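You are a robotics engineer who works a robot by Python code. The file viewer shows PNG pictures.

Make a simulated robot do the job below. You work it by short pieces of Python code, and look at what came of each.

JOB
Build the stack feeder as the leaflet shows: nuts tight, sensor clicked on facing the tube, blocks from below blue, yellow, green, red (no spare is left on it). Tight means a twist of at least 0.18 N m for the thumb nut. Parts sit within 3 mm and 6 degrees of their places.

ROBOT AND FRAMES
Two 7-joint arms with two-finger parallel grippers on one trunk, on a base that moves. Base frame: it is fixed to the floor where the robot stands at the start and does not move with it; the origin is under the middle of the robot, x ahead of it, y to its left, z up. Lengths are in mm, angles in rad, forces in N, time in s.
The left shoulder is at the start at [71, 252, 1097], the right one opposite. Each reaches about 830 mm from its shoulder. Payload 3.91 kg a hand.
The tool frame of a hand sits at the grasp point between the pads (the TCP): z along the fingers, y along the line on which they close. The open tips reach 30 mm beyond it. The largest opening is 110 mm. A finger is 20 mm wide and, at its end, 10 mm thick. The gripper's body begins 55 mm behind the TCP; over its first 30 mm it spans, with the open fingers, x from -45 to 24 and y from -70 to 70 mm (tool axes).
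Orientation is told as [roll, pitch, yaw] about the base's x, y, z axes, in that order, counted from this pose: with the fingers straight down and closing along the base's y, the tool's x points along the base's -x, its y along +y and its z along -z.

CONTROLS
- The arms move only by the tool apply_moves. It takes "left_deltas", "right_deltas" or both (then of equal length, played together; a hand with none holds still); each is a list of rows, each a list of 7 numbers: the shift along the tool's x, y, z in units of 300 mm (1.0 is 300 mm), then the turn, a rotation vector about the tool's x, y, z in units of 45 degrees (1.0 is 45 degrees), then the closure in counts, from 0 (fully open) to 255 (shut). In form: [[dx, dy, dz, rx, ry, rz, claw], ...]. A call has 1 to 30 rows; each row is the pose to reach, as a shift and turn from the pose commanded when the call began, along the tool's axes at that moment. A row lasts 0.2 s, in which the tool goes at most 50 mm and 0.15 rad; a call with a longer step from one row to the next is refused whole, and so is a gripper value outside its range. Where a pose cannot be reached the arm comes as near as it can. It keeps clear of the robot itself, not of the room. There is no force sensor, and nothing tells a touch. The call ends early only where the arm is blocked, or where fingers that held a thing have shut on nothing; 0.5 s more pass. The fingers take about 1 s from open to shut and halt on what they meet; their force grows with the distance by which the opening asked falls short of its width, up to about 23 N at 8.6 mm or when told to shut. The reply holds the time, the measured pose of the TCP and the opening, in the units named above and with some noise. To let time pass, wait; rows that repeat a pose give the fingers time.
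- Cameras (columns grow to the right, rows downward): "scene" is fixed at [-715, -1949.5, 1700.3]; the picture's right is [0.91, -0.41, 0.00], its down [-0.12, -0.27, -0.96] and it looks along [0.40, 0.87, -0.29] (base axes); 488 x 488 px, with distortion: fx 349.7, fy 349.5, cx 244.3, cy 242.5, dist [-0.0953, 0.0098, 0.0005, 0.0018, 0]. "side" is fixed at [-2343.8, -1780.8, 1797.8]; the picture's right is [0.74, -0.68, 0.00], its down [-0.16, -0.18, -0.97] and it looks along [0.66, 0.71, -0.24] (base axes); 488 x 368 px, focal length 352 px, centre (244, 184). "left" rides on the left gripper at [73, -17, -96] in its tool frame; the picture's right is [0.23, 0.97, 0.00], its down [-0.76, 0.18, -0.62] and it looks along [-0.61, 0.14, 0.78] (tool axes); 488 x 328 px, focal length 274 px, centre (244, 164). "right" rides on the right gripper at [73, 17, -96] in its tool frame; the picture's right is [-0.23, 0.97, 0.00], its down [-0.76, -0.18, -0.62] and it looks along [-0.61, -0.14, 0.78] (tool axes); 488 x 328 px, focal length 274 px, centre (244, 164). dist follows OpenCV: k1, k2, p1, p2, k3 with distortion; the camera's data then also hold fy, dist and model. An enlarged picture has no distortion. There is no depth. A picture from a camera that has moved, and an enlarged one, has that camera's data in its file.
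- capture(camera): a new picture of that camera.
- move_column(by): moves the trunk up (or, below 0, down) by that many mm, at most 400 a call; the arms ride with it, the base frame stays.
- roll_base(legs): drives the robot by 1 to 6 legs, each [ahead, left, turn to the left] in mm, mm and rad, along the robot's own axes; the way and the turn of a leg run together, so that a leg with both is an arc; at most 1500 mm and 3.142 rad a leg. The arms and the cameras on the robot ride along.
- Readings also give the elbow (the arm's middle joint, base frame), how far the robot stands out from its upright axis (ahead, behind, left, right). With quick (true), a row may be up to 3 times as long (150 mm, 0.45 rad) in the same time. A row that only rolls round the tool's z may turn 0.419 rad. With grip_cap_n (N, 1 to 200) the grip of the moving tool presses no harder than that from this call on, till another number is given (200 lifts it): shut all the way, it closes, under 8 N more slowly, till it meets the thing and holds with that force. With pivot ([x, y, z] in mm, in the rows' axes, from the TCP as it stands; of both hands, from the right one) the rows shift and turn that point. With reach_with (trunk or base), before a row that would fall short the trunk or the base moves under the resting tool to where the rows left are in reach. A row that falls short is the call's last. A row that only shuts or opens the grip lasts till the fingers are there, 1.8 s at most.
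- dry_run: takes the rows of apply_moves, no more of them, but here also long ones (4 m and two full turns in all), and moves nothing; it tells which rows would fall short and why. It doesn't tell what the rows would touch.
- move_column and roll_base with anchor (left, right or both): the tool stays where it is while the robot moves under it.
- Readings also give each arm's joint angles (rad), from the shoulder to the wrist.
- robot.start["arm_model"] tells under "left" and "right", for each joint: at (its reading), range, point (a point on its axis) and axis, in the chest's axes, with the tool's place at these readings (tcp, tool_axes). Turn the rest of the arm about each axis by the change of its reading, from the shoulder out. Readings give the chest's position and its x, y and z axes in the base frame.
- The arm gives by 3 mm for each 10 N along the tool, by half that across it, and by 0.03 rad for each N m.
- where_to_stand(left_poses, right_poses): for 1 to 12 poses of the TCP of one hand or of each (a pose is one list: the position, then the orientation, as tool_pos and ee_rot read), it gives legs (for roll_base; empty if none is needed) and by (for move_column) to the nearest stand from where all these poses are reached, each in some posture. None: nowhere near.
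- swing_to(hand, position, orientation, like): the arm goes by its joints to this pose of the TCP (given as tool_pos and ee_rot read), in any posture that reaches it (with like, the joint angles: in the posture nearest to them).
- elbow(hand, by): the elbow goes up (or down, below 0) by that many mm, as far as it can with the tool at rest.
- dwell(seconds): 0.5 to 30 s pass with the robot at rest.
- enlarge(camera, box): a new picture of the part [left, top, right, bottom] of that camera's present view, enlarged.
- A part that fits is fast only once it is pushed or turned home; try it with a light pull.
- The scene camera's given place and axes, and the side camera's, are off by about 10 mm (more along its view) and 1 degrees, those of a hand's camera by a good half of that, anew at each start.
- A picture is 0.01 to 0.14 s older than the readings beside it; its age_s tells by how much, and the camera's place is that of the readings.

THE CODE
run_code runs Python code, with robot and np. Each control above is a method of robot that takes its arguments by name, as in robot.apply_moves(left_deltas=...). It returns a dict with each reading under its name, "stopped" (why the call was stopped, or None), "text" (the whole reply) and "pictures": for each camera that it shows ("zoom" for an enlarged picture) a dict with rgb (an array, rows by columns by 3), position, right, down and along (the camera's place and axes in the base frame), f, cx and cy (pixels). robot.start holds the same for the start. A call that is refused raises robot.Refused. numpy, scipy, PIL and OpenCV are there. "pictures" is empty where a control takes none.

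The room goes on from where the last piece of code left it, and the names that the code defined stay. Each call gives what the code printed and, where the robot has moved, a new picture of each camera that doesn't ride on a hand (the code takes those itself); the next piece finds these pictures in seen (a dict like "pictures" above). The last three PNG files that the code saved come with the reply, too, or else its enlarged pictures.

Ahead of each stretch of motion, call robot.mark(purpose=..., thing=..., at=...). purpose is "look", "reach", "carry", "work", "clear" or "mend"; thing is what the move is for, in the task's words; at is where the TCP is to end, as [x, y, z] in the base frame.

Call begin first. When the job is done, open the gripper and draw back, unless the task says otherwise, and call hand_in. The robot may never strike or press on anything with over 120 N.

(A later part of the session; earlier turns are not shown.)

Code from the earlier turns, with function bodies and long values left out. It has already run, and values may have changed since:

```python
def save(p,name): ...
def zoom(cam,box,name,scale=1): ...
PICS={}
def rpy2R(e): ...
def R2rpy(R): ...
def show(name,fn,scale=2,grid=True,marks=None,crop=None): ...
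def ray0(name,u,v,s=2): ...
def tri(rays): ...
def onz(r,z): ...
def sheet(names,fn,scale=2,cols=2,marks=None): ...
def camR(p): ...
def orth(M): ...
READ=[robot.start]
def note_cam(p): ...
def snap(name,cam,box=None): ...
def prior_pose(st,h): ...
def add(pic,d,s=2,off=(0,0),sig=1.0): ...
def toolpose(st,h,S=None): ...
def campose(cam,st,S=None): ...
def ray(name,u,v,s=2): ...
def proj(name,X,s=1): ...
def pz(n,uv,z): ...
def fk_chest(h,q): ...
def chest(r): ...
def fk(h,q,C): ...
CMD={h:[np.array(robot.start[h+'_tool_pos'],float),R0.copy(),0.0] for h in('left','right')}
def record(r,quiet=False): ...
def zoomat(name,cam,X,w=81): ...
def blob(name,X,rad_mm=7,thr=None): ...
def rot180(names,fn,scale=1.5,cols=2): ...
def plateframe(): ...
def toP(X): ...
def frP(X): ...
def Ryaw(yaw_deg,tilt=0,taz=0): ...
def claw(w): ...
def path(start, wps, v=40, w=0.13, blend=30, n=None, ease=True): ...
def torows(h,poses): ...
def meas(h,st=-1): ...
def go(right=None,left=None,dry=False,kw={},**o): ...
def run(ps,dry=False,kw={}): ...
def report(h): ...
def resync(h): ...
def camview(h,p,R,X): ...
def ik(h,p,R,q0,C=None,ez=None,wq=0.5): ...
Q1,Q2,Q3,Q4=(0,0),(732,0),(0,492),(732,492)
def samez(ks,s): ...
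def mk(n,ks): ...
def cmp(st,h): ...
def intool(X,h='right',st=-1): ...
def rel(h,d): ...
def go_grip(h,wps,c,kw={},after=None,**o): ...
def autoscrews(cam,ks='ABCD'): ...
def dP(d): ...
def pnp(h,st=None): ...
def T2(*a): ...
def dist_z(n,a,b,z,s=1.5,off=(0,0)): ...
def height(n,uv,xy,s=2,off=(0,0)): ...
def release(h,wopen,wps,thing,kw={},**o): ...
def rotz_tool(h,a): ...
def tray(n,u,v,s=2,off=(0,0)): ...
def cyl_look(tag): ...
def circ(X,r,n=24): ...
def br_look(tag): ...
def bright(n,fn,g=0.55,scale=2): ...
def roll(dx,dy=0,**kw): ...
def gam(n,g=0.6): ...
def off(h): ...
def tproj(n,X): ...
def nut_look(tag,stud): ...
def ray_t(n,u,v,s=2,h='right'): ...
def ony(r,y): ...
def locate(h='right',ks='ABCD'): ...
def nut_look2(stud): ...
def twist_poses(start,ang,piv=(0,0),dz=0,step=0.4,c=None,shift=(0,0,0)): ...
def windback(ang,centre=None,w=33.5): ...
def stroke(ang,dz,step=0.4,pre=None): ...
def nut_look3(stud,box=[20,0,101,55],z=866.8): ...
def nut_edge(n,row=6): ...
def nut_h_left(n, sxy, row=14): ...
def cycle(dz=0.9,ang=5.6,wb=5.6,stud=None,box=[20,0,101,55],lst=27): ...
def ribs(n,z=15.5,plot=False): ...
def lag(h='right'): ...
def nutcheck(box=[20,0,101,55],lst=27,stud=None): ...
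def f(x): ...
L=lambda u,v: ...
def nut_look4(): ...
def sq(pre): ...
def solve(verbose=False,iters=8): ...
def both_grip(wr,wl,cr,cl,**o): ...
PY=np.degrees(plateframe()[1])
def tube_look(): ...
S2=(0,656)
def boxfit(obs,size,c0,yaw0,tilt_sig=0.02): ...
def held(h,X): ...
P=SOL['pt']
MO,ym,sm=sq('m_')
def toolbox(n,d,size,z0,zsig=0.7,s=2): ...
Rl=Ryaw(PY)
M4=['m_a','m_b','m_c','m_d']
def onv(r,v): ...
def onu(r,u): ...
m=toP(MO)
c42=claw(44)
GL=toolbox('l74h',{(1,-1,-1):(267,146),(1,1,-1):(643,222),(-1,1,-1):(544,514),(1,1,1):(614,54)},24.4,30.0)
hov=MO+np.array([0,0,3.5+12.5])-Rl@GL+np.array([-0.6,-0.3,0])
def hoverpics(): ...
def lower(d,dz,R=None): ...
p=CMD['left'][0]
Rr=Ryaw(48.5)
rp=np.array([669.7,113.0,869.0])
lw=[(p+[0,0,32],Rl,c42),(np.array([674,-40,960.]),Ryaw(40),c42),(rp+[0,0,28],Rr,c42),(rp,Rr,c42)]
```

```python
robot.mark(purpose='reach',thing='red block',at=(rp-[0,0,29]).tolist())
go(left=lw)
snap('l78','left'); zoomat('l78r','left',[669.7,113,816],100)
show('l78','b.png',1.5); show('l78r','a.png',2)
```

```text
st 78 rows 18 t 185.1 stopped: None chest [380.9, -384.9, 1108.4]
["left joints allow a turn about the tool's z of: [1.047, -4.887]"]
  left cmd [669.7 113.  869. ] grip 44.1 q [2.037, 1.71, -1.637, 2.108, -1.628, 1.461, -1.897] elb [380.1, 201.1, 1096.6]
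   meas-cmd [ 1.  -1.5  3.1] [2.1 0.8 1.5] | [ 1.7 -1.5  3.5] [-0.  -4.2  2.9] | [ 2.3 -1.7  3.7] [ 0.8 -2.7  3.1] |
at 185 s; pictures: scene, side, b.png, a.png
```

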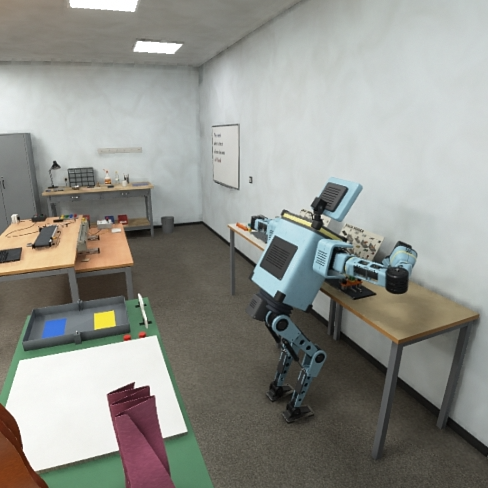

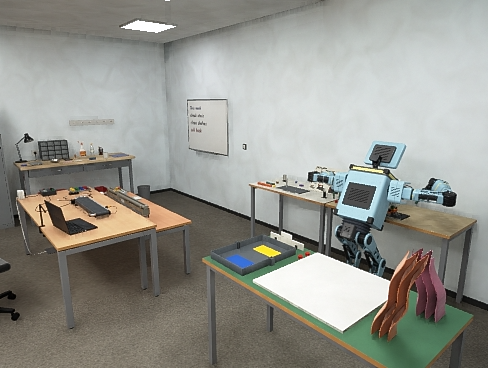

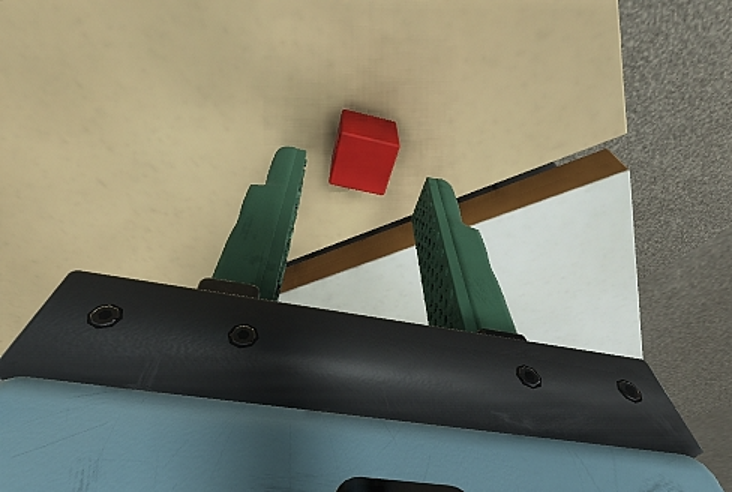

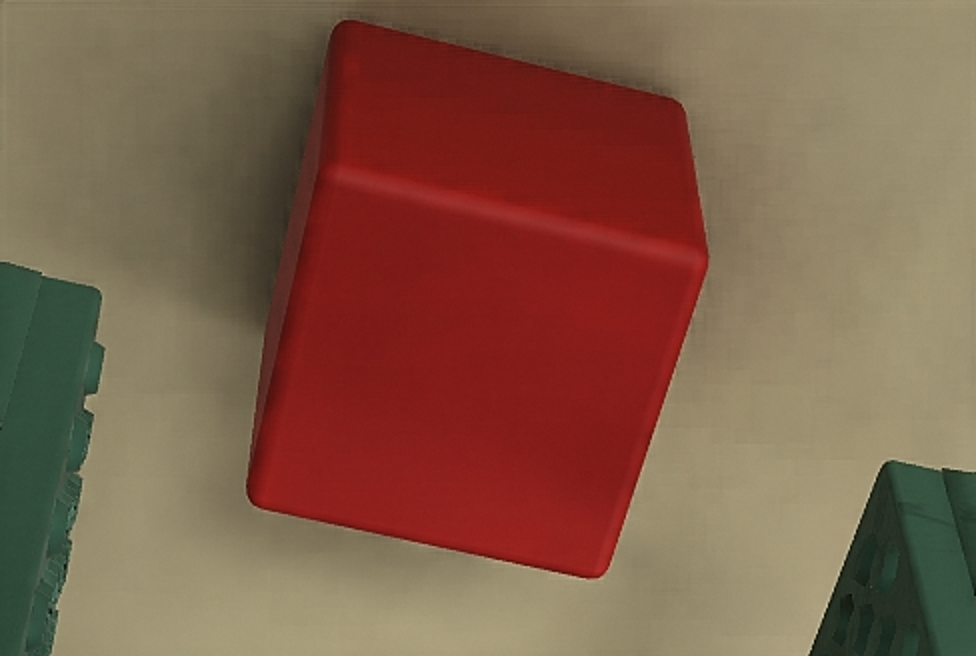

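```python
c,rv=boxfit([('l78r',2,np.array(Q1),{(-1,-1,1):(320,166),(-1,1,1):(711,256),(1,1,1):(606,581),(1,-1,1):(245,505),(-1,-1,-1):(334,16),(-1,1,-1):(685,100)})],24.4,[669.7,113,812.5],48.5)
t=intool(c,'left'); print(c,t)
assert np.abs(t[:2]).max()<3 and abs(t[2]-59)<2
Rr=Ryaw(48.5+np.degrees(rv[2])); g=rel('left',[t[0]-0.5,t[1],29.6])
go_grip('left',[(g,Rr,c42)],255,v=16)
snap('l79h','left',[190,89,310,170]); show('l79h','a.png',2)
```

```text
boxfit rms 0.87 rot [ 2.   0.6 -2. ]
[670.57 111.71 813.59] [ 0.3   0.54 58.74]
st 79 rows 6 t 187.0 stopped: None chest [381.0, -384.9, 1108.4]
["left joints allow a turn about the tool's z of: [1.047, -4.887]"]
  left cmd [669.43 113.51 839.4 ] grip 24.1 q [1.977, 1.693, -1.682, 2.089, -1.672, 1.37, -1.892] elb [383.1, 201.0, 1096.4]
   meas-cmd [ 1.2 -0.4  1.4] [0.  0.  5.6] | [2.3 0.8 2.4] [ 2.9 -3.   3.7] | [ 2.2 -1.5  2.2] [1.1 1.4 5.6] |
at 187 s; pictures: scene, side, a.png
```

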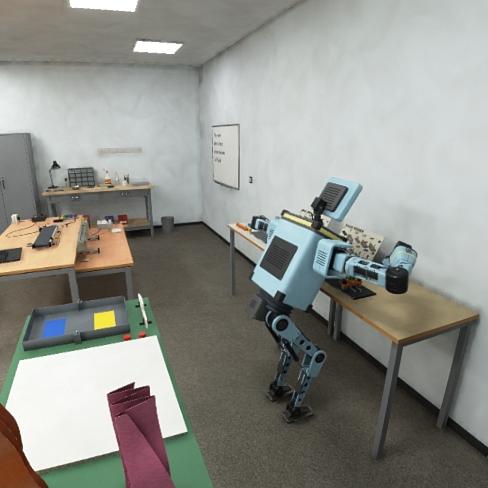

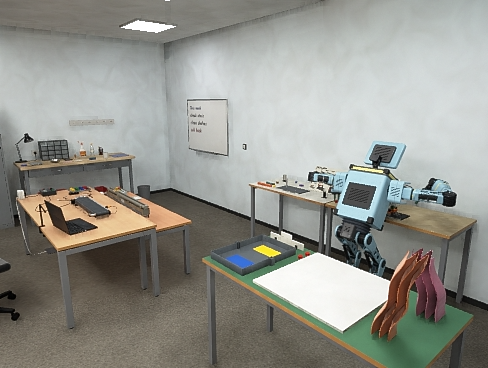

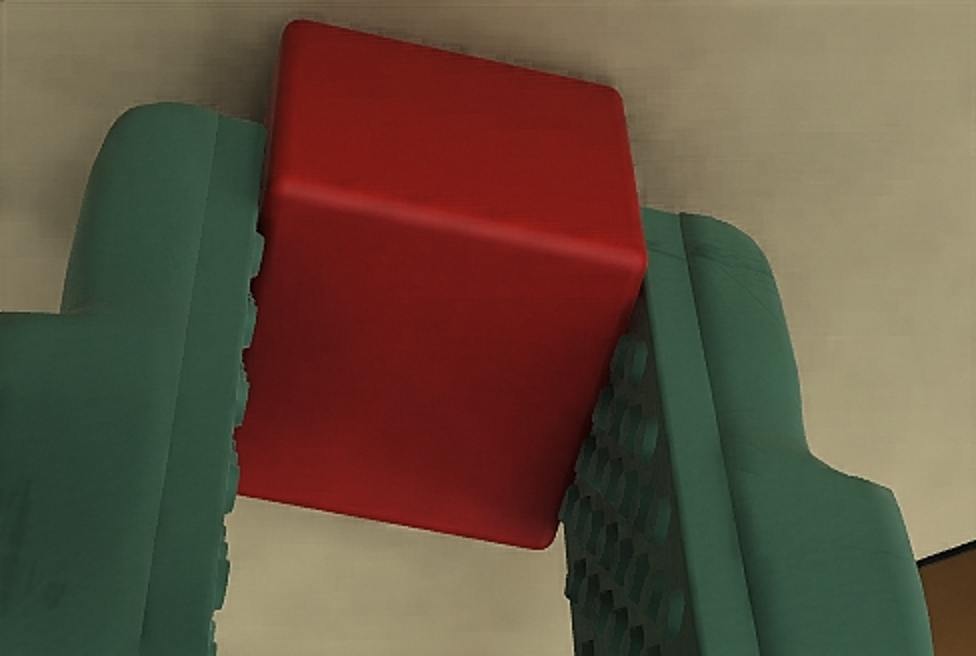

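```python
RL=toolbox('l79h',{(1,-1,-1):(272,180),(1,1,-1):(650,258),(-1,1,-1):(551,552),(1,1,1):(622,88),(1,-1,1):(286,16)},24.4,29.3)
hov=MO+np.array([0,0,3.5+12.5])-Rl@RL+np.array([-0.3,0.1,0])
lw=[(CMD['left'][0]+[0,0,65],CMD['left'][1],255),(np.array([680,-260,1005.]),Ryaw(8),255),(hov+[0,20,22],Rl,255),(hov,Rl,255)]
robot.mark(purpose='carry',thing='red block',at=(hov-[0,0,13]).tolist())
go(left=lw)
hoverpics()
print(toP(held('left',RL+[0,0,12.5]))-m)
```

```text
toolbox rms 0.62 [ 0.67 -0.07 29.18] [ 2.2 -3.  -7.4]
st 80 rows 18 t 191.1 stopped: None chest [381.2, -384.9, 1107.8]
["left joints allow a turn about the tool's z of: [1.571, -4.712]"]
  left cmd [ 686.55 -457.75  991.31] grip 24.1 q [2.278, 0.024, -1.478, 1.796, -1.37, 1.623, -1.408] elb [723.6, -153.3, 1162.6]
   meas-cmd [ 1.8 -0.3  3.2] [ 2.  -1.1 -0.5] | [3.1 0.6 3.2] [-0.1 -3.5  0.5] | [ 3.3 -0.9  2.6] [-0.  -1.6 -0.7] |
right [('C', True, 1.04, array([-1.5, -1.3])), ('D', True, 1.04, array([-3.1, -0.4]))]
pnp right 2 rms 0.17 [-0.32  0.48 -0.17  0.14  0.22 -0.04]
80 right vision [ 710.9  -680.01  984.84] others-vision [ 1.9 -0.9  0.6] [-1.3 -1.2  0.9] | [-1.3 -0.1 -0.2] [ 1.   0.8 -0.8] | [ 2.  -0.4  0.7] [-1.5  0.  -1.2] | [1.1 0.  0.2] [ 3.5  2.9 -5.3] |
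left [('A', False, 0.72, array([4.9, 8.1])), ('B', True, 1.05, array([6.1, 7.1])), ('D', True, 1.05, array([-2.3,  3.1]))]
pnp left 2 rms 0.37 [ 0.17 -0.16 -2.03 -0.96  0.2   0.76]
80 left vision [ 689.14 -457.71  992.49] others-vision [-0.8 -0.3  2. ] [ 2.   1.  -1.3] | [0.5 0.6 2.1] [-0.1 -1.4 -0.2] | [ 0.7 -0.9  1.4] [ 0.   0.5 -1.4] | [-2.6 -0.  -1.2] [ 0.1  2.1 -0.8] |
[[[716.0, 181.0], [703.0, 288.0], [267.0, 348.0], [237.0, 249.0]], [[244.0, 110.0], [822.0, 246.0], [658.0, 727.0], [146.0, 623.0]]]
[2.37 0.24 4.69]
at 191 s; pictures: scene, side, a.png
```

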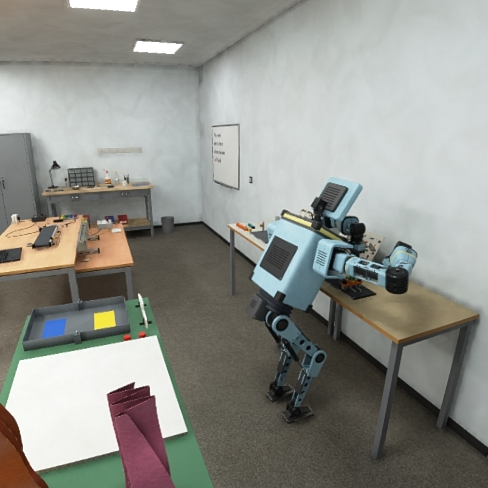

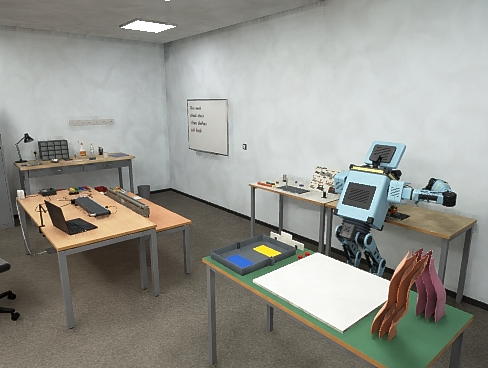

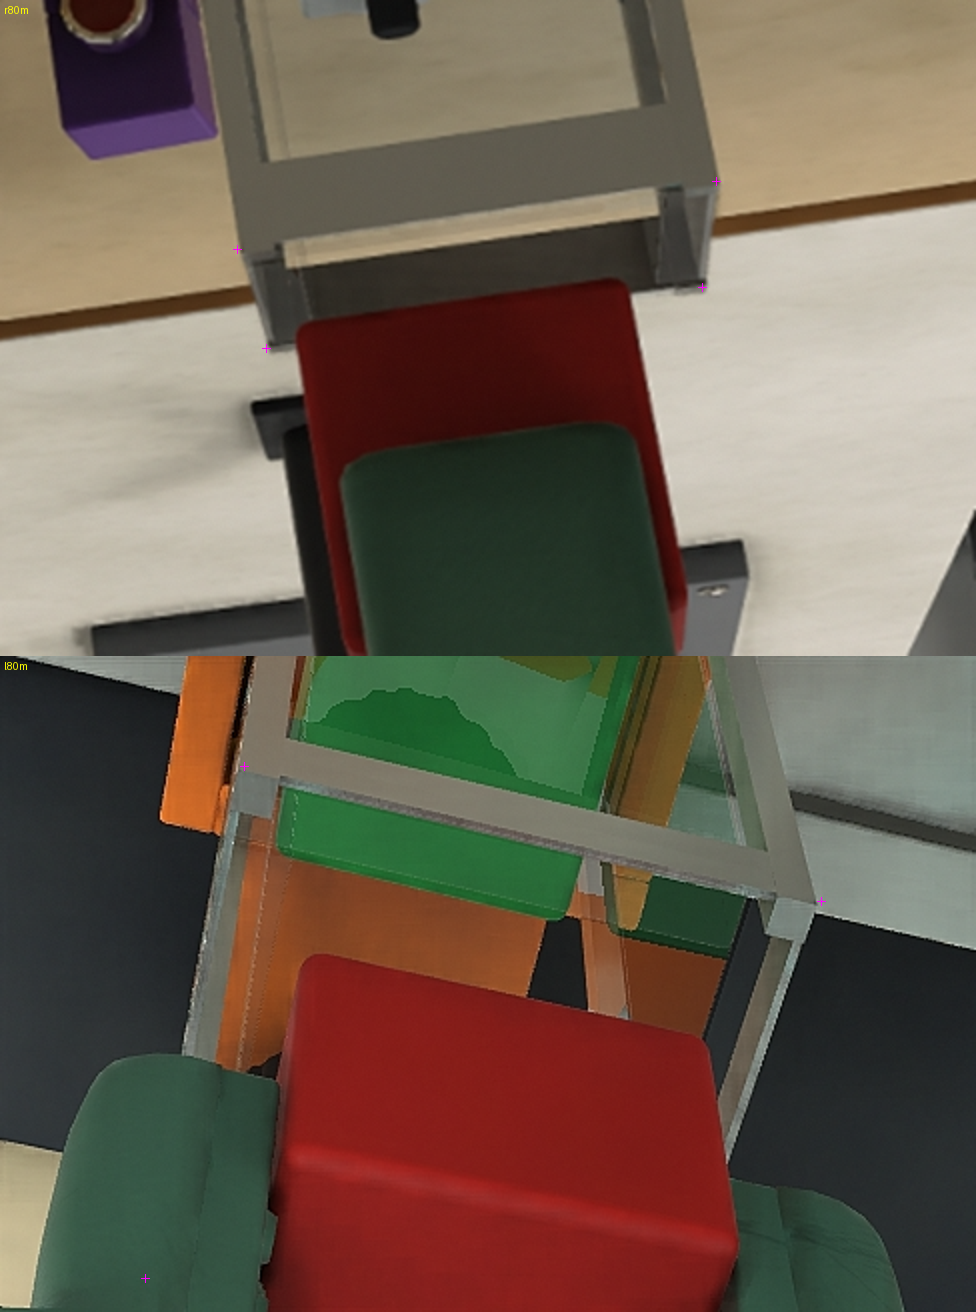

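```python
add('r80m',{'m_a':(717,181),'m_b':(706,289),'m_c':(270,350),'m_d':(241,249)},2,Q1,1.5)
add('l80m',{'m_a':(240,766),'m_b':(817,902)},2,S2,2)
pnp('right'); pnp('left')
h_=toP(held('left',RL+[0,0,12.5]))-m; print(h_)
a,b=onv(ray('r80m',295,324),m[1]-12.3+h_[1]),onv(ray('r80m',627,277),m[1]-12.3+h_[1]); print(a,b,(a+b)/2-m)
```

```text
pnp right 6 rms 0.36 [-0.22  0.53 -0.2  -0.15  0.73 -0.45]
pnp left 4 rms 0.3 [ 0.11  0.08 -1.96 -1.61  0.12  0.4 ]
[2.3  0.45 4.76]
[ 13.8  -11.01 950.92] [-10.95 -11.01 950.94] [  2.2  -11.85   4.8 ]
at 191 s; pictures: none, as the robot has not moved
```

```python
p=CMD['left'][0]; d=dP([-2.0,-0.45,-2.3])
run({'left':[(p+d*0.6,Rl,255),(p+d,Rl,255)]})
hoverpics(); print(toP(held('left',RL+[0,0,12.5]))-m)
```

```text
st 81 rows 2 t 191.8 stopped: None chest [379.8, -385.4, 1107.7]
["left joints allow a turn about the tool's z of: [1.571, -4.712]"]
  left cmd [ 684.53 -458.11  989.01] grip 24.1 q [2.274, 0.021, -1.478, 1.801, -1.374, 1.623, -1.4] elb [723.3, -153.1, 1159.0]
   meas-cmd [ 2.1 -0.4  2.3] [ 1.9 -3.1 -0.5] | [ 2.4 -0.2  2.2] [ 0.5 -4.3 -1.3] | [ 1.8 -1.7  2.8] [ 0.5 -0.9 -0.4] |
right [('B', True, 0.99, array([ 0.8, -2.2])), ('C', True, 0.99, array([-0.6, -6. ])), ('D', True, 1.06, array([-0.7, -6.2]))]
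pnp right 3 rms 0.36 [ 0.02  0.51  0.86 -0.14 -0.18 -0.45]
81 right vision [ 711.05 -680.09  985.93] others-vision [ 1.5 -0.9 -0.4] [-1.  -0.8  1.4] | [-1.6 -0.1 -1.3] [ 1.2  1.2 -0.5] | [ 0.3 -0.8  0.4] [-0.3 -0.5 -0.1] | [ 0.9  0.1 -0.9] [ 3.8  3.3 -4.8] |
left [('A', False, 0.78, array([-7.3,  6.6])), ('B', True, 1.05, array([-1.6,  3.4])), ('D', True, 1.04, array([-3.6,  0.3]))]
pnp left 2 rms 0.28 [-0.1   0.44 -0.55 -0.41  0.15  1.11]
81 left vision [ 686.67 -457.95  990.72] others-vision [-0.1 -0.5  0.6] [ 1.1  0.5 -0.7] | [ 0.3 -0.3  0.5] [-0.3 -0.8 -1.5] | [-0.4 -1.8  1.1] [-0.3  2.7 -0.6] | [-2.1 -0.2 -1.7] [-0.8  3.6 -0.2] |
[[[717.0, 184.0], [704.0, 291.0], [268.0, 352.0], [239.0, 252.0]], [[240.0, 114.0], [817.0, 247.0], [655.0, 721.0], [143.0, 619.0]]]
[-0.03 -0.08  2.91]
at 192 s; pictures: scene, side, a.png
```

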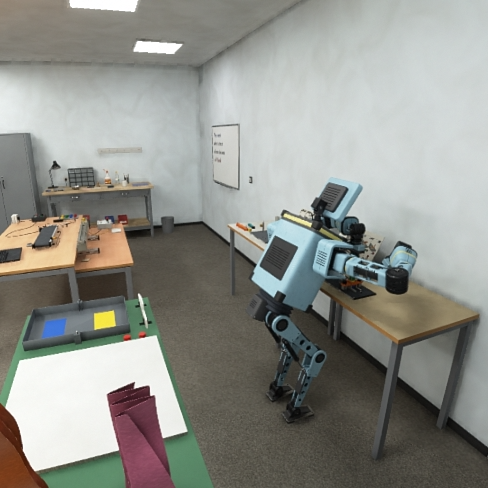

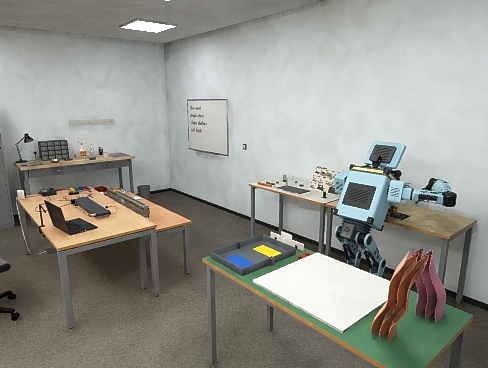

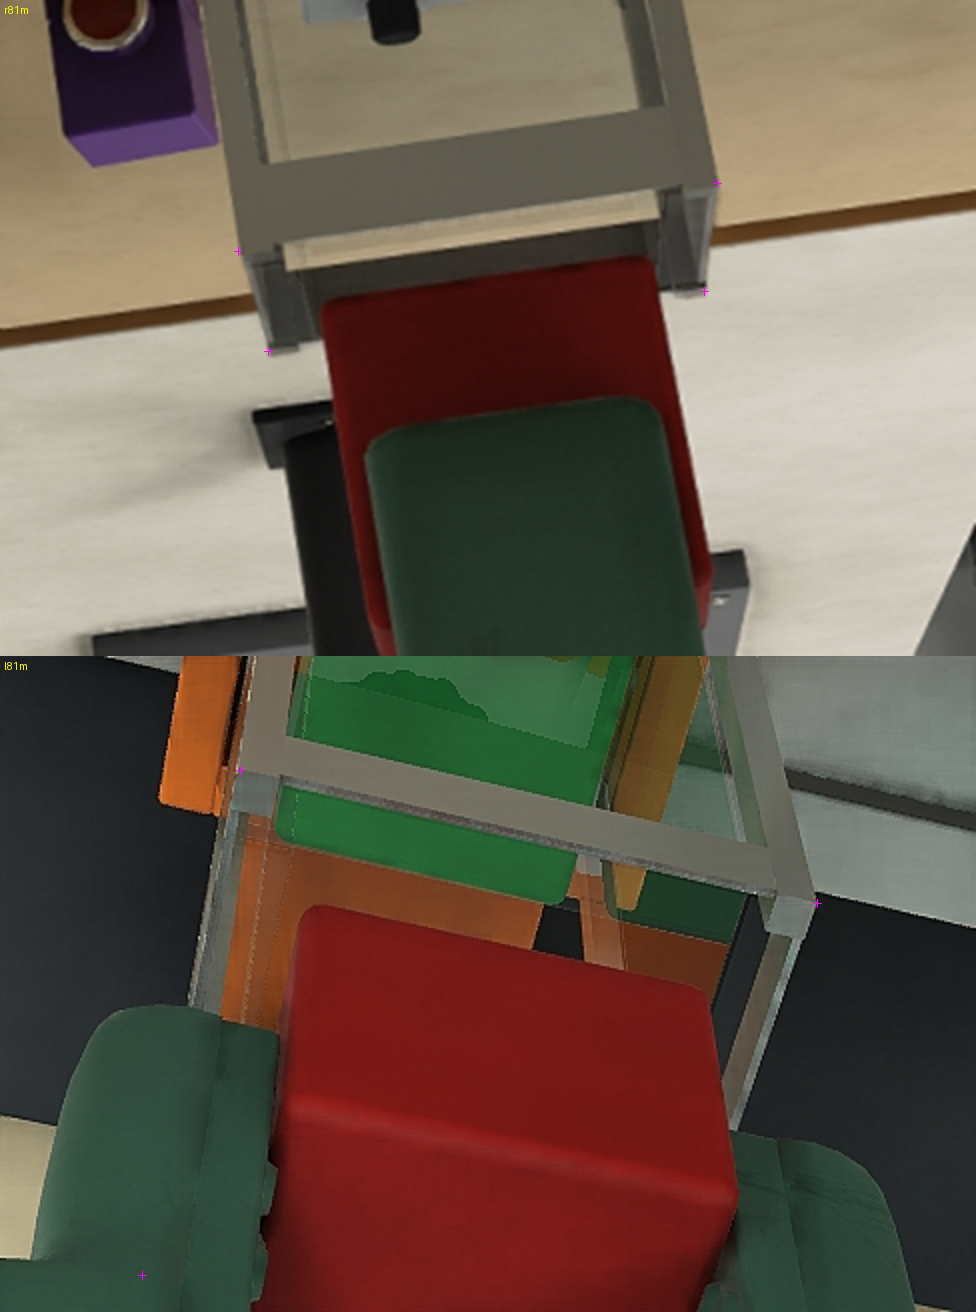

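```python
lower((0,0),12.0)
print([k for k in PICS if PICS[k]['cam']=='left' and PICS[k]['st'] in (66,67,68,69)])
```

```text
st 82 rows 4 t 192.8 stopped: None chest [379.9, -385.3, 1107.7]
["left joints allow a turn about the tool's z of: [1.571, -4.712]"]
  left cmd [ 684.53 -458.11  977.01] grip 24.1 q [2.253, 0.019, -1.499, 1.81, -1.396, 1.606, -1.395] elb [725.3, -154.6, 1151.9]
   meas-cmd [ 1.7 -1.   1.6] [ 2.  -1.1 -0.5] | [ 2.  -1.7  1.2] [ 0.  -3.1  0.1] | [ 0.7 -2.2  1.2] [ 1.5  2.2 -1.7] |
['Lb66', 'Lm66', 'Lt66', 'Lb66_g', 'left66_B', 'left66_D', 'Ly67', 'Ly68', 'l69']
at 193 s; pictures: scene, side, a.png
```

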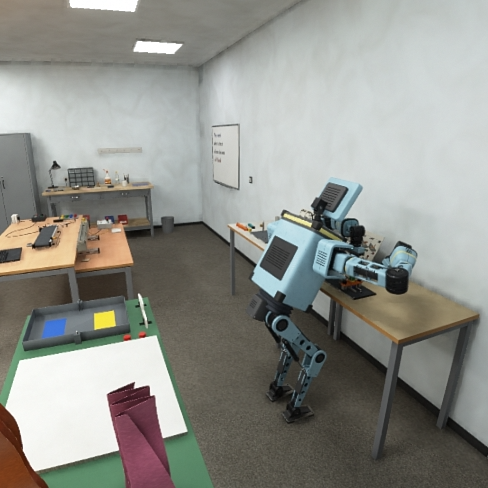

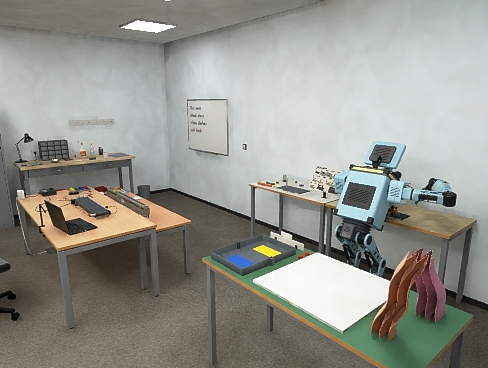

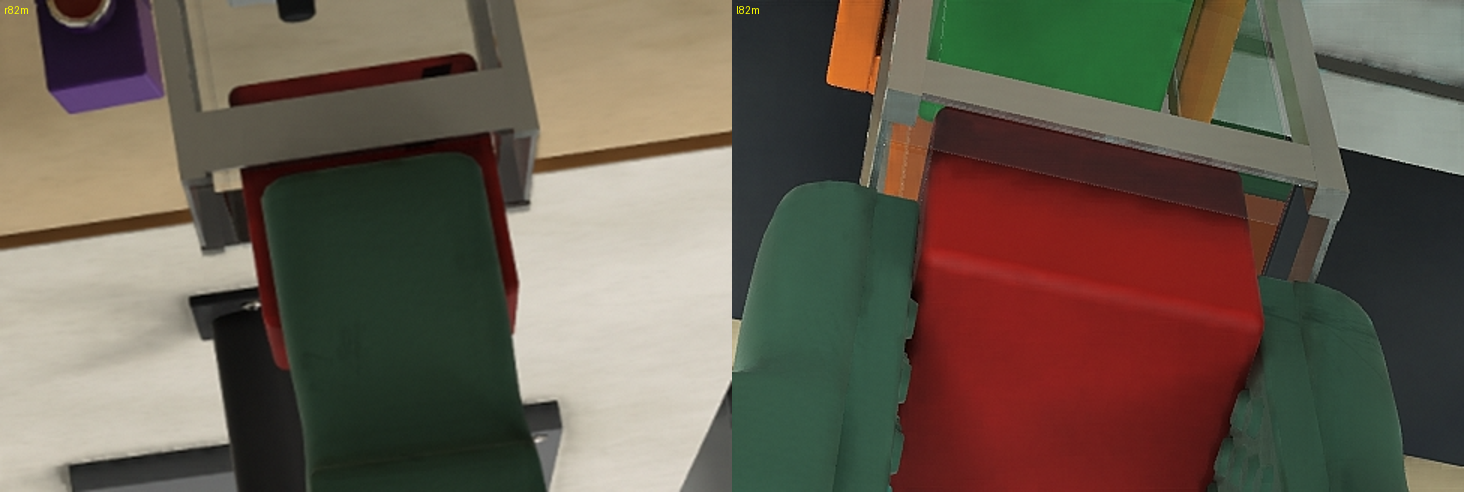

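```python
p=CMD['left'][0]
robot.mark(purpose='clear',thing='red block',at=p.tolist())
run({'left':[(p,Rl,c42)]})
locate('right')
zoomat('r83m','right',frP([0,0,890]),150); zoomat('r83w','right',P['knob']-[0,0,27],81)
sheet(['r83m','r83w'],'a.png',2,1)
show('l69','b.png',5,crop=(60,40,190,170))
```

```text
st 83 rows 1 t 193.4 stopped: None chest [379.8, -385.3, 1107.7]
["left joints allow a turn about the tool's z of: [1.571, -4.712]"]
  left cmd [ 684.53 -458.11  977.01] grip 43.8 q [2.253, 0.019, -1.499, 1.81, -1.398, 1.606, -1.395] elb [725.3, -154.6, 1151.9]
   meas-cmd [ 1.6 -1.1  1.6] [ 2.  -1.1 -0.5] | [ 1.9 -1.8  1.2] [-0.1 -3.4 -0.2] | [ 1.  -2.3  1.3] [ 1.1  0.2 -1.6] |
right [('C', True, 0.96, array([-1.2, -5.6])), ('D', True, 1.06, array([-1. , -6.1]))]
pnp right 2 rms 0.21 [-0.01  0.36  0.89  0.33 -0.21  0.24]
83 right vision [ 711.02 -680.18  985.91] others-vision [ 1.6 -0.7 -0.5] [-1.4 -0.8  0.7] | [-1.6 -0.  -1.3] [ 0.8  1.2 -1.2] | [ 0.4 -0.6  0.5] [-0.8 -0.5 -0.8] | [ 1.   0.2 -0.9] [ 3.3  3.3 -5.5] |
at 193 s; pictures: scene, side, a.png, b.png
```

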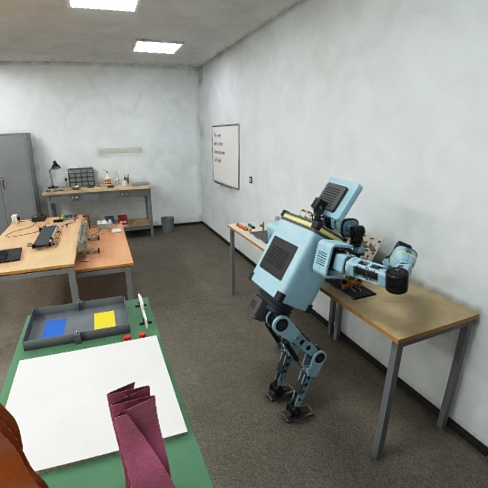

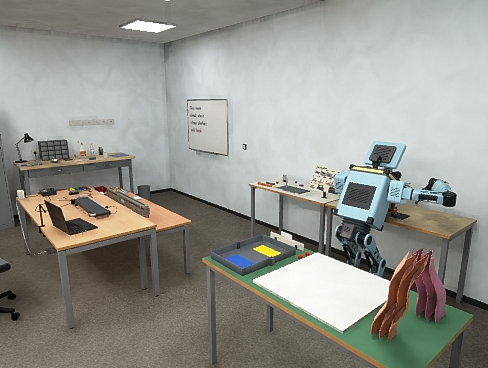

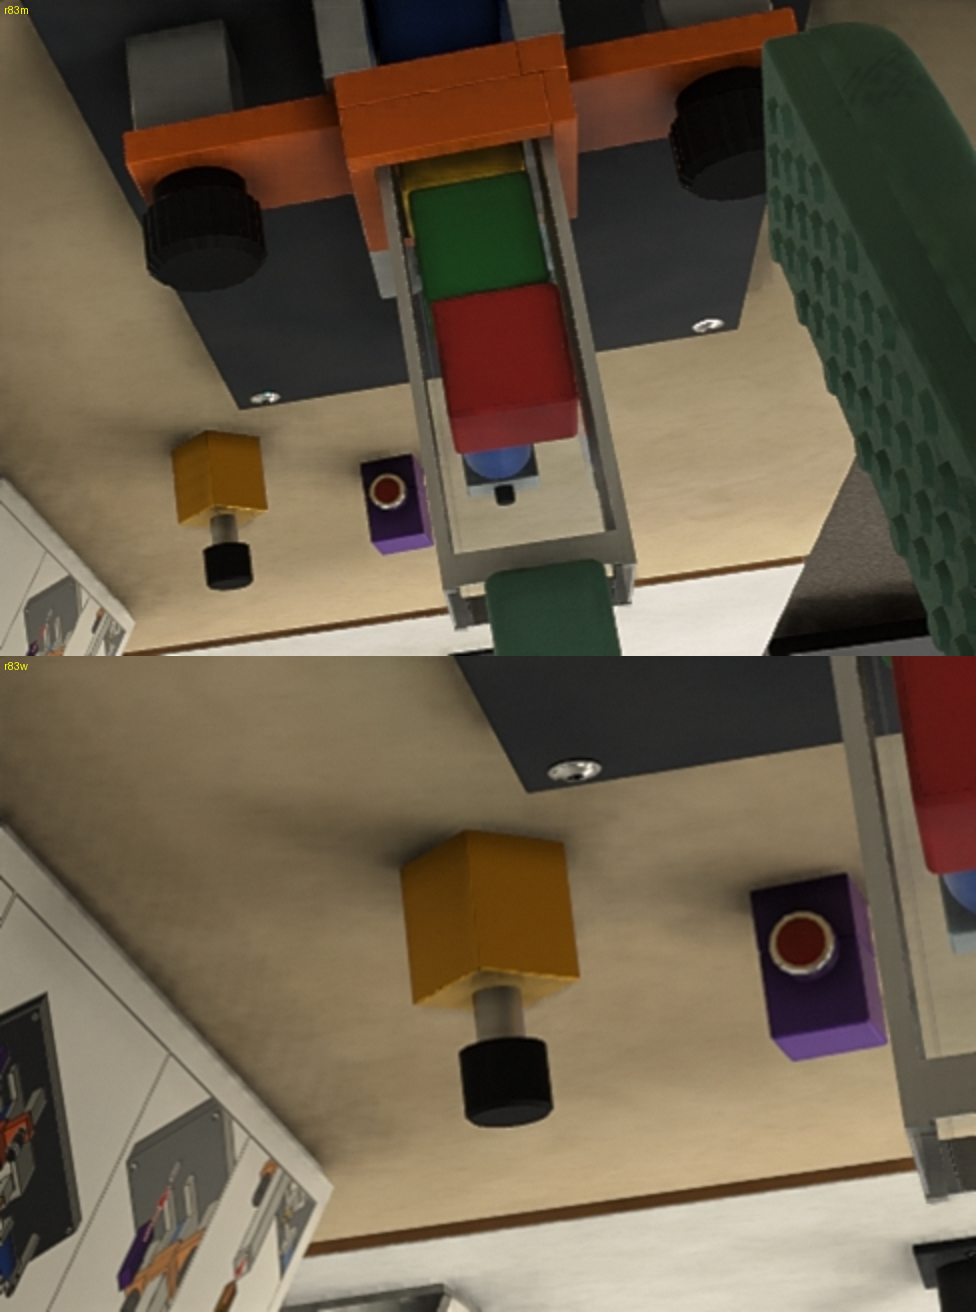

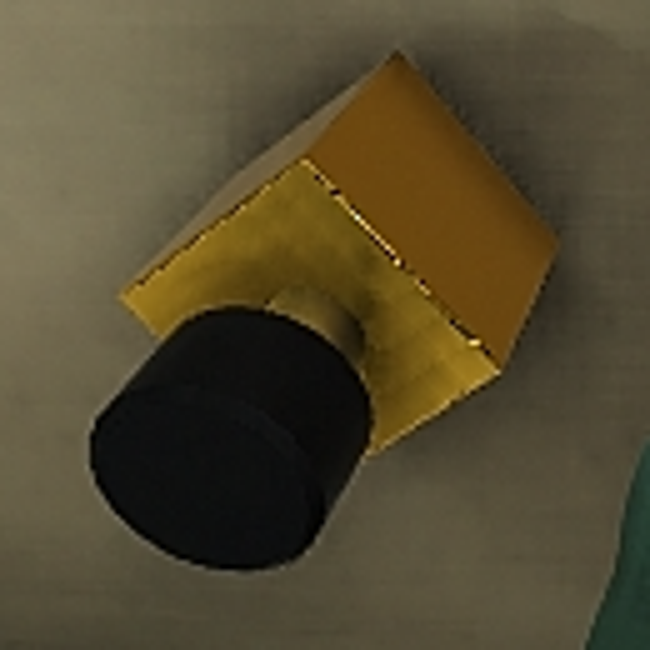

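```python
wobs=[('l69',5,np.array([-300,-200]),{(-1,1,1):(305,157),(1,1,1):(502,372),(-1,-1,1):(118,297),(-1,1,-1):(398,50),(1,1,-1):(560,242)}),
('r83w',2,np.array(S2),{(-1,-1,-1):(466,830),(1,-1,-1):(401,869),(-1,1,-1):(563,842),(-1,-1,1):(481,969),(1,-1,1):(414,1004),(-1,1,1):(580,977)})]
for s_ in ([24,24,30],[24.4,24.4,30],[24.8,24.8,30],[24.4,24.4,29]):
    wc,wr=boxfit(wobs,np.array(s_),[805,-166,815],42.5); print(s_,wc)
def ony(r,y): o,d=r; return o+d*(y-o[1])/d[1]
for uv in [(459,1052),(547,1047),(466,1115),(554,1108)]: print(ony(ray('r83w',uv[0],uv[1]-656),-166))
for uv in [(751,892),(847,874),(771,1038),(867,1019),(802,943),(770,947),(834,938)]: print(ony(ray('r83w',uv[0],uv[1]-656),-113.3),ony(ray('r83w',uv[0],uv[1]-656),-120))
```

```text
boxfit rms 0.79 rot [ 3.7 -1.8 -5.9]
[24, 24, 30] [ 804.12 -165.8   815.06]
boxfit rms 0.74 rot [ 2.2 -0.7 -5.7]
[24.4, 24.4, 30] [ 804.16 -165.79  815.09]
boxfit rms 0.88 rot [ 0.7  0.4 -5.6]
[24.8, 24.8, 30] [ 804.19 -165.79  815.11]
boxfit rms 0.7 rot [-3.3  2.6 -6.9]
[24.4, 24.4, 29] [ 804.17 -165.9   815.13]
[ 812.98 -166.    841.05]
[ 794.85 -166.    843.  ]
[ 812.9  -166.    854.24]
[ 794.85 -166.    855.68]
[ 755.62 -113.3   800.74] [ 754.86 -120.    802.93]
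[ 734.37 -113.3   800.38] [ 733.82 -120.    802.58]
[ 755.79 -113.3   833.9 ] [ 755.02 -120.    835.77]
[ 734.87 -113.3   833.16] [ 734.31 -120.    835.03]
[ 746.23 -113.3   814.1 ] [ 745.56 -120.    816.16]
[ 753.22 -113.3   813.8 ] [ 752.48 -120.    815.86]
[ 739.24 -113.3   814.18] [ 738.64 -120.    816.24]
at 193 s; pictures: none, as the robot has not moved
```

```python
pg=P['peg']
seq=[(p+[0,0,35],Ryaw(0),c42),(np.array([750,-300,980.]),Ryaw(66),c42),(np.array([804.2,-165.8,900]),Ryaw(132.2),c42),(np.array([804.2,-165.8,866]),Ryaw(132.2),c42),(np.array([804.2,-165.8,950]),Ryaw(132.2),c42),
(MO+[0,0,95],Ryaw(177.4),c42),(MO+[0,0,33],Ryaw(177.4),c42),(MO+[0,0,75],Ryaw(177.4),c42),(np.array([745.2,-102.4,900]),Ryaw(273.7),c42),(np.array([745.2,-102.4,838]),Ryaw(273.7),c42),(np.array([745.2,-102.4,950]),Ryaw(273.7),c42),
(np.array([720,-330,1030]),Ryaw(180),c42),(np.array([pg[0],pg[1],1030]),Ryaw(87.4),c42),(np.array([pg[0],pg[1],845]),Ryaw(87.4),c42)]
go(left=seq,dry=True)
snap('r83','right',[230,180,400,294]); show('r83','a.png',2)
```

```text
77 rows: left hand would fall short: row 12, 13, 14, 15, 16, 17, 18, 19, 20, 21, 22, 23, 24, 28 (row 12: joint 7 at its end (1 is at the shoulder); short by 25.0 mm and 1.518 rad; another posture of the arm reaches the last pose; with reach_with the robot looks for a place from which the rows are in reach)
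at 193 s; pictures: scene, side, a.png
```

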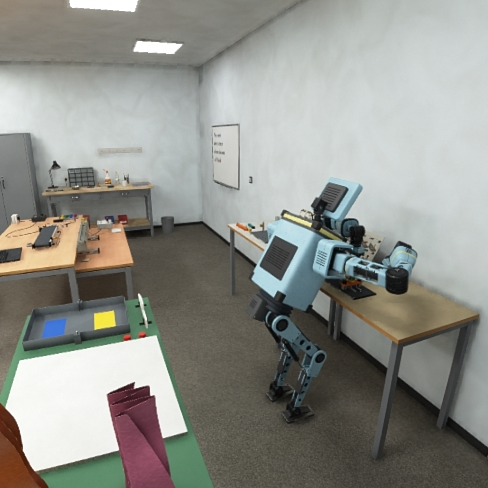

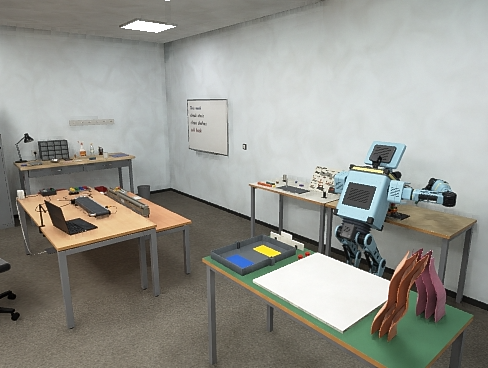

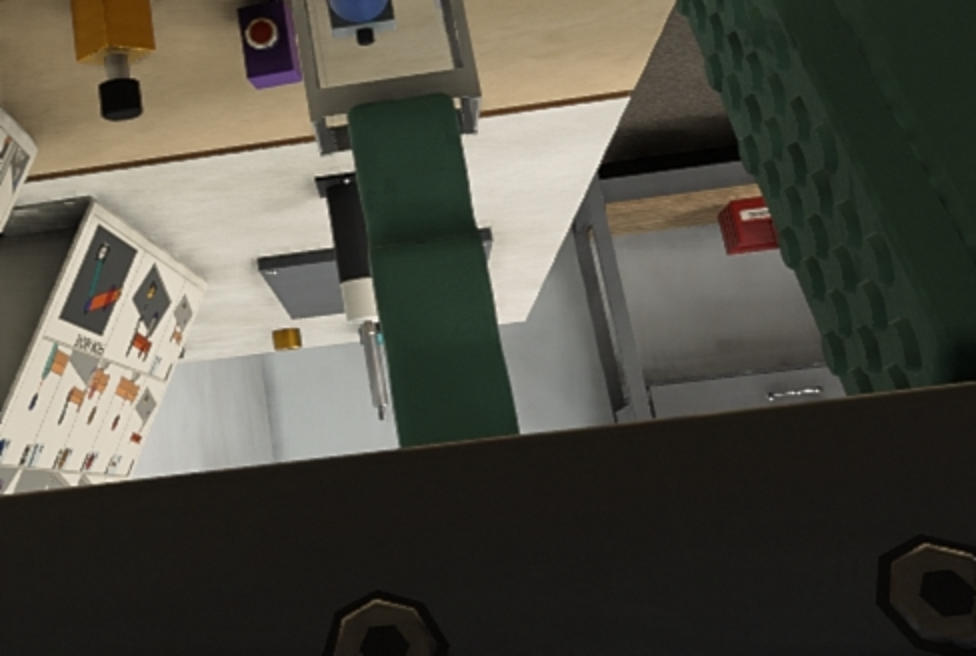

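```python
def dry_yaw(seq,y0,h='left'):
    p0,R0_,_=CMD[h]
    rows=[list((np.array(q,float)-p0)@R0_/300)+[0,0,-(y-y0)/45,c42] for q,y in seq]
    print(robot.dry_run(**{h+'_deltas':rows})['text'])
sq_=[(p+[0,0,35],0),([750,-300,980.],66),([804.2,-165.8,900],132.2),([804.2,-165.8,866],132.2),([804.2,-165.8,950],132.2),(MO+[0,0,95],177.4),(MO+[0,0,33],177.4),(MO+[0,0,75],177.4),([715,-280,980],225),([745.2,-102.4,900],273.7),([745.2,-102.4,838],273.7),([745.2,-102.4,950],273.7),([730,-220,1000],225),([720,-330,1030],180),([700,-440,1030],135),([pg[0],pg[1],1030],87.4),([pg[0],pg[1],940],87.4),([pg[0],pg[1],845],87.4)]
dry_yaw(sq_,PY)
zoomat('s83','scene',CMD['left'][0]+[0,0,60],81); show('s83','a.png',2)
show('r69','b.png',6,crop=(170,150,290,280))
```

```text
left hand would fall short: row 16 (row 16: the arm would meet the robot's body; short by 18.0 mm and 0.14 rad; another posture of the arm reaches the last pose; with reach_with the robot looks for a place from which the rows are in reach)
at 193 s; pictures: scene, side, a.png, b.png
```

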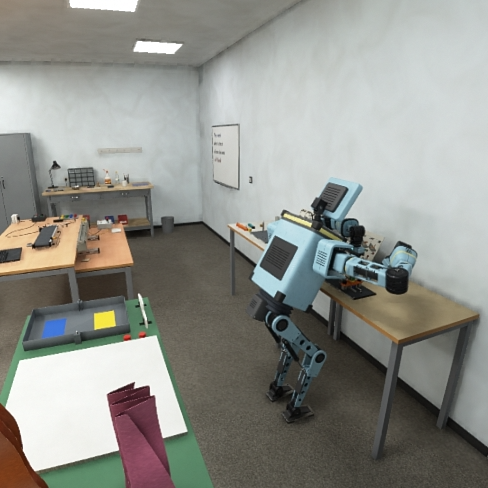

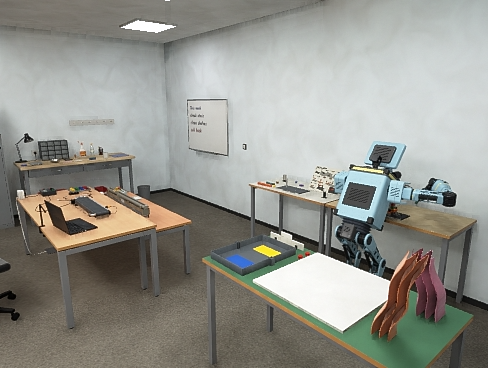

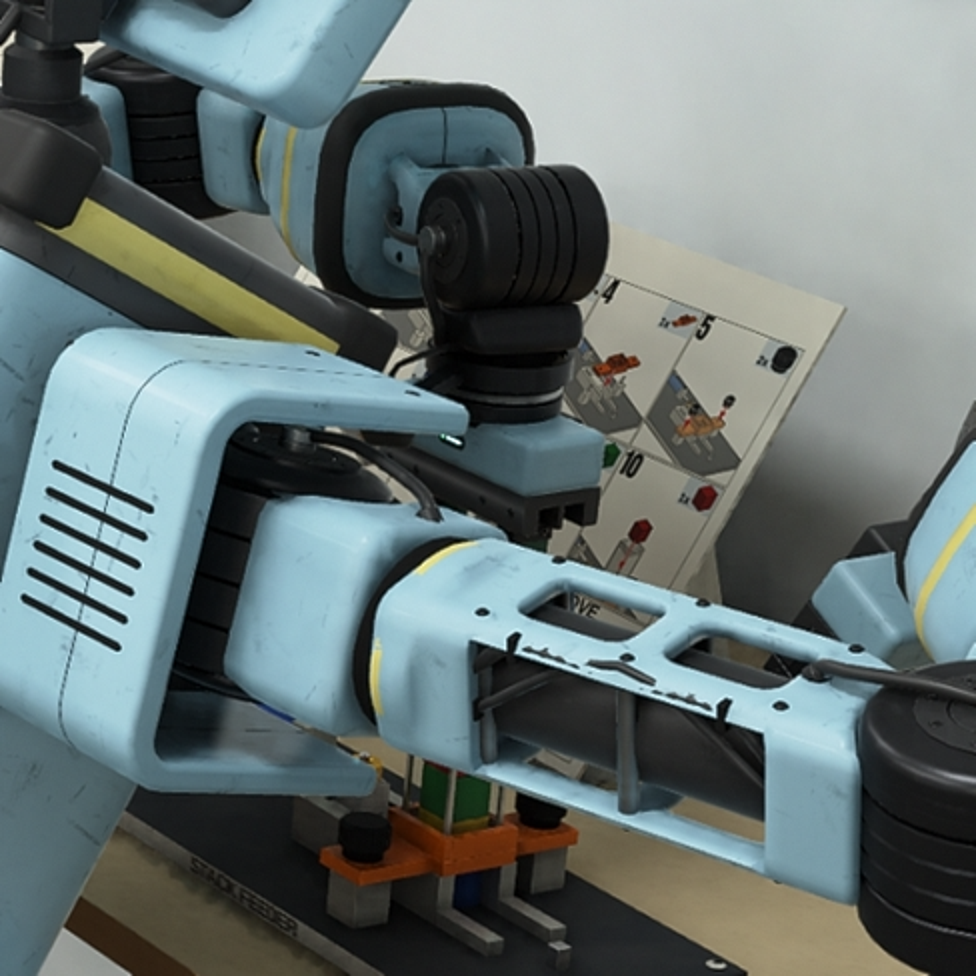

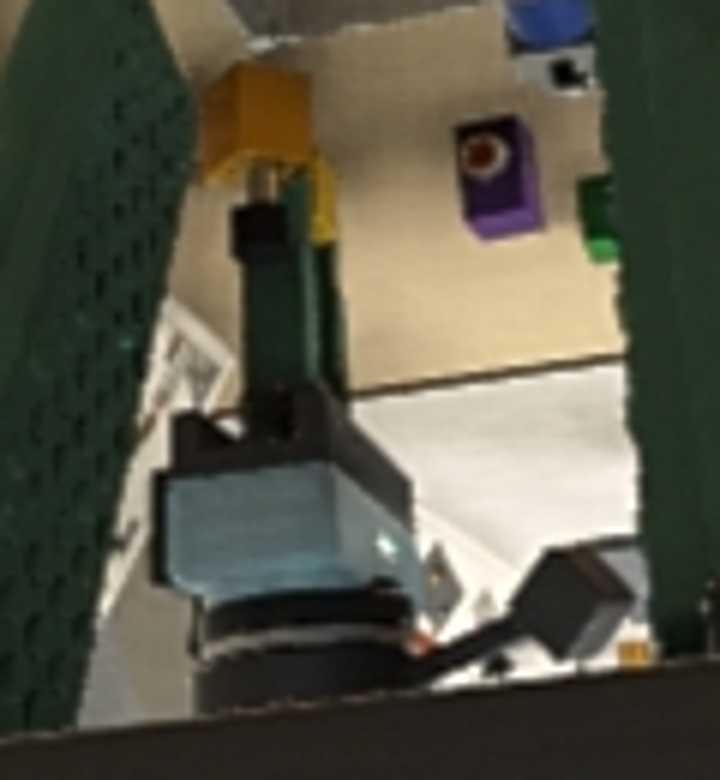

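```python
Rk=Ryaw(132.2); kp=np.array([803.4,-165.3,888.0]); c40=claw(40)
lw=[(p+[0,0,32],Ryaw(4),c42),(np.array([780,-225,965.]),Ryaw(112),c40),(kp+[0,0,26],Rk,c40),(kp,Rk,c40)]
robot.mark(purpose='reach',thing='weight',at=(kp-[0,0,21]).tolist())
go(left=lw,w=0.145)
snap('l84','left'); zoomat('l84w','left',[804.2,-165.8,830],130); zoomat('r84w','right',[804.2,-165.8,845],61)
show('l84','b.png',1.5); sheet([gam('l84w',0.7),'r84w'],'a.png',2,1)
```

```text
st 84 rows 19 t 197.6 stopped: None chest [379.8, -385.4, 1108.2]
["left joints allow a turn about the tool's z of: [3.142, -2.618]"]
  left cmd [ 803.4 -165.3  888. ] grip 41.0 q [2.201, 0.822, -1.761, 1.95, -1.545, 1.442, 0.279] elb [643.0, 93.6, 1118.2]
   meas-cmd [ 0.3 -1.9  1.6] [ 2.8 -1.6 -1.3] | [ 0.3 -1.7  1.4] [ 2.9 -2.  -0.5] | [-0.1 -2.5  2.2] [ 2.  -0.7 -0.2] |
at 198 s; pictures: scene, side, b.png, a.png
```

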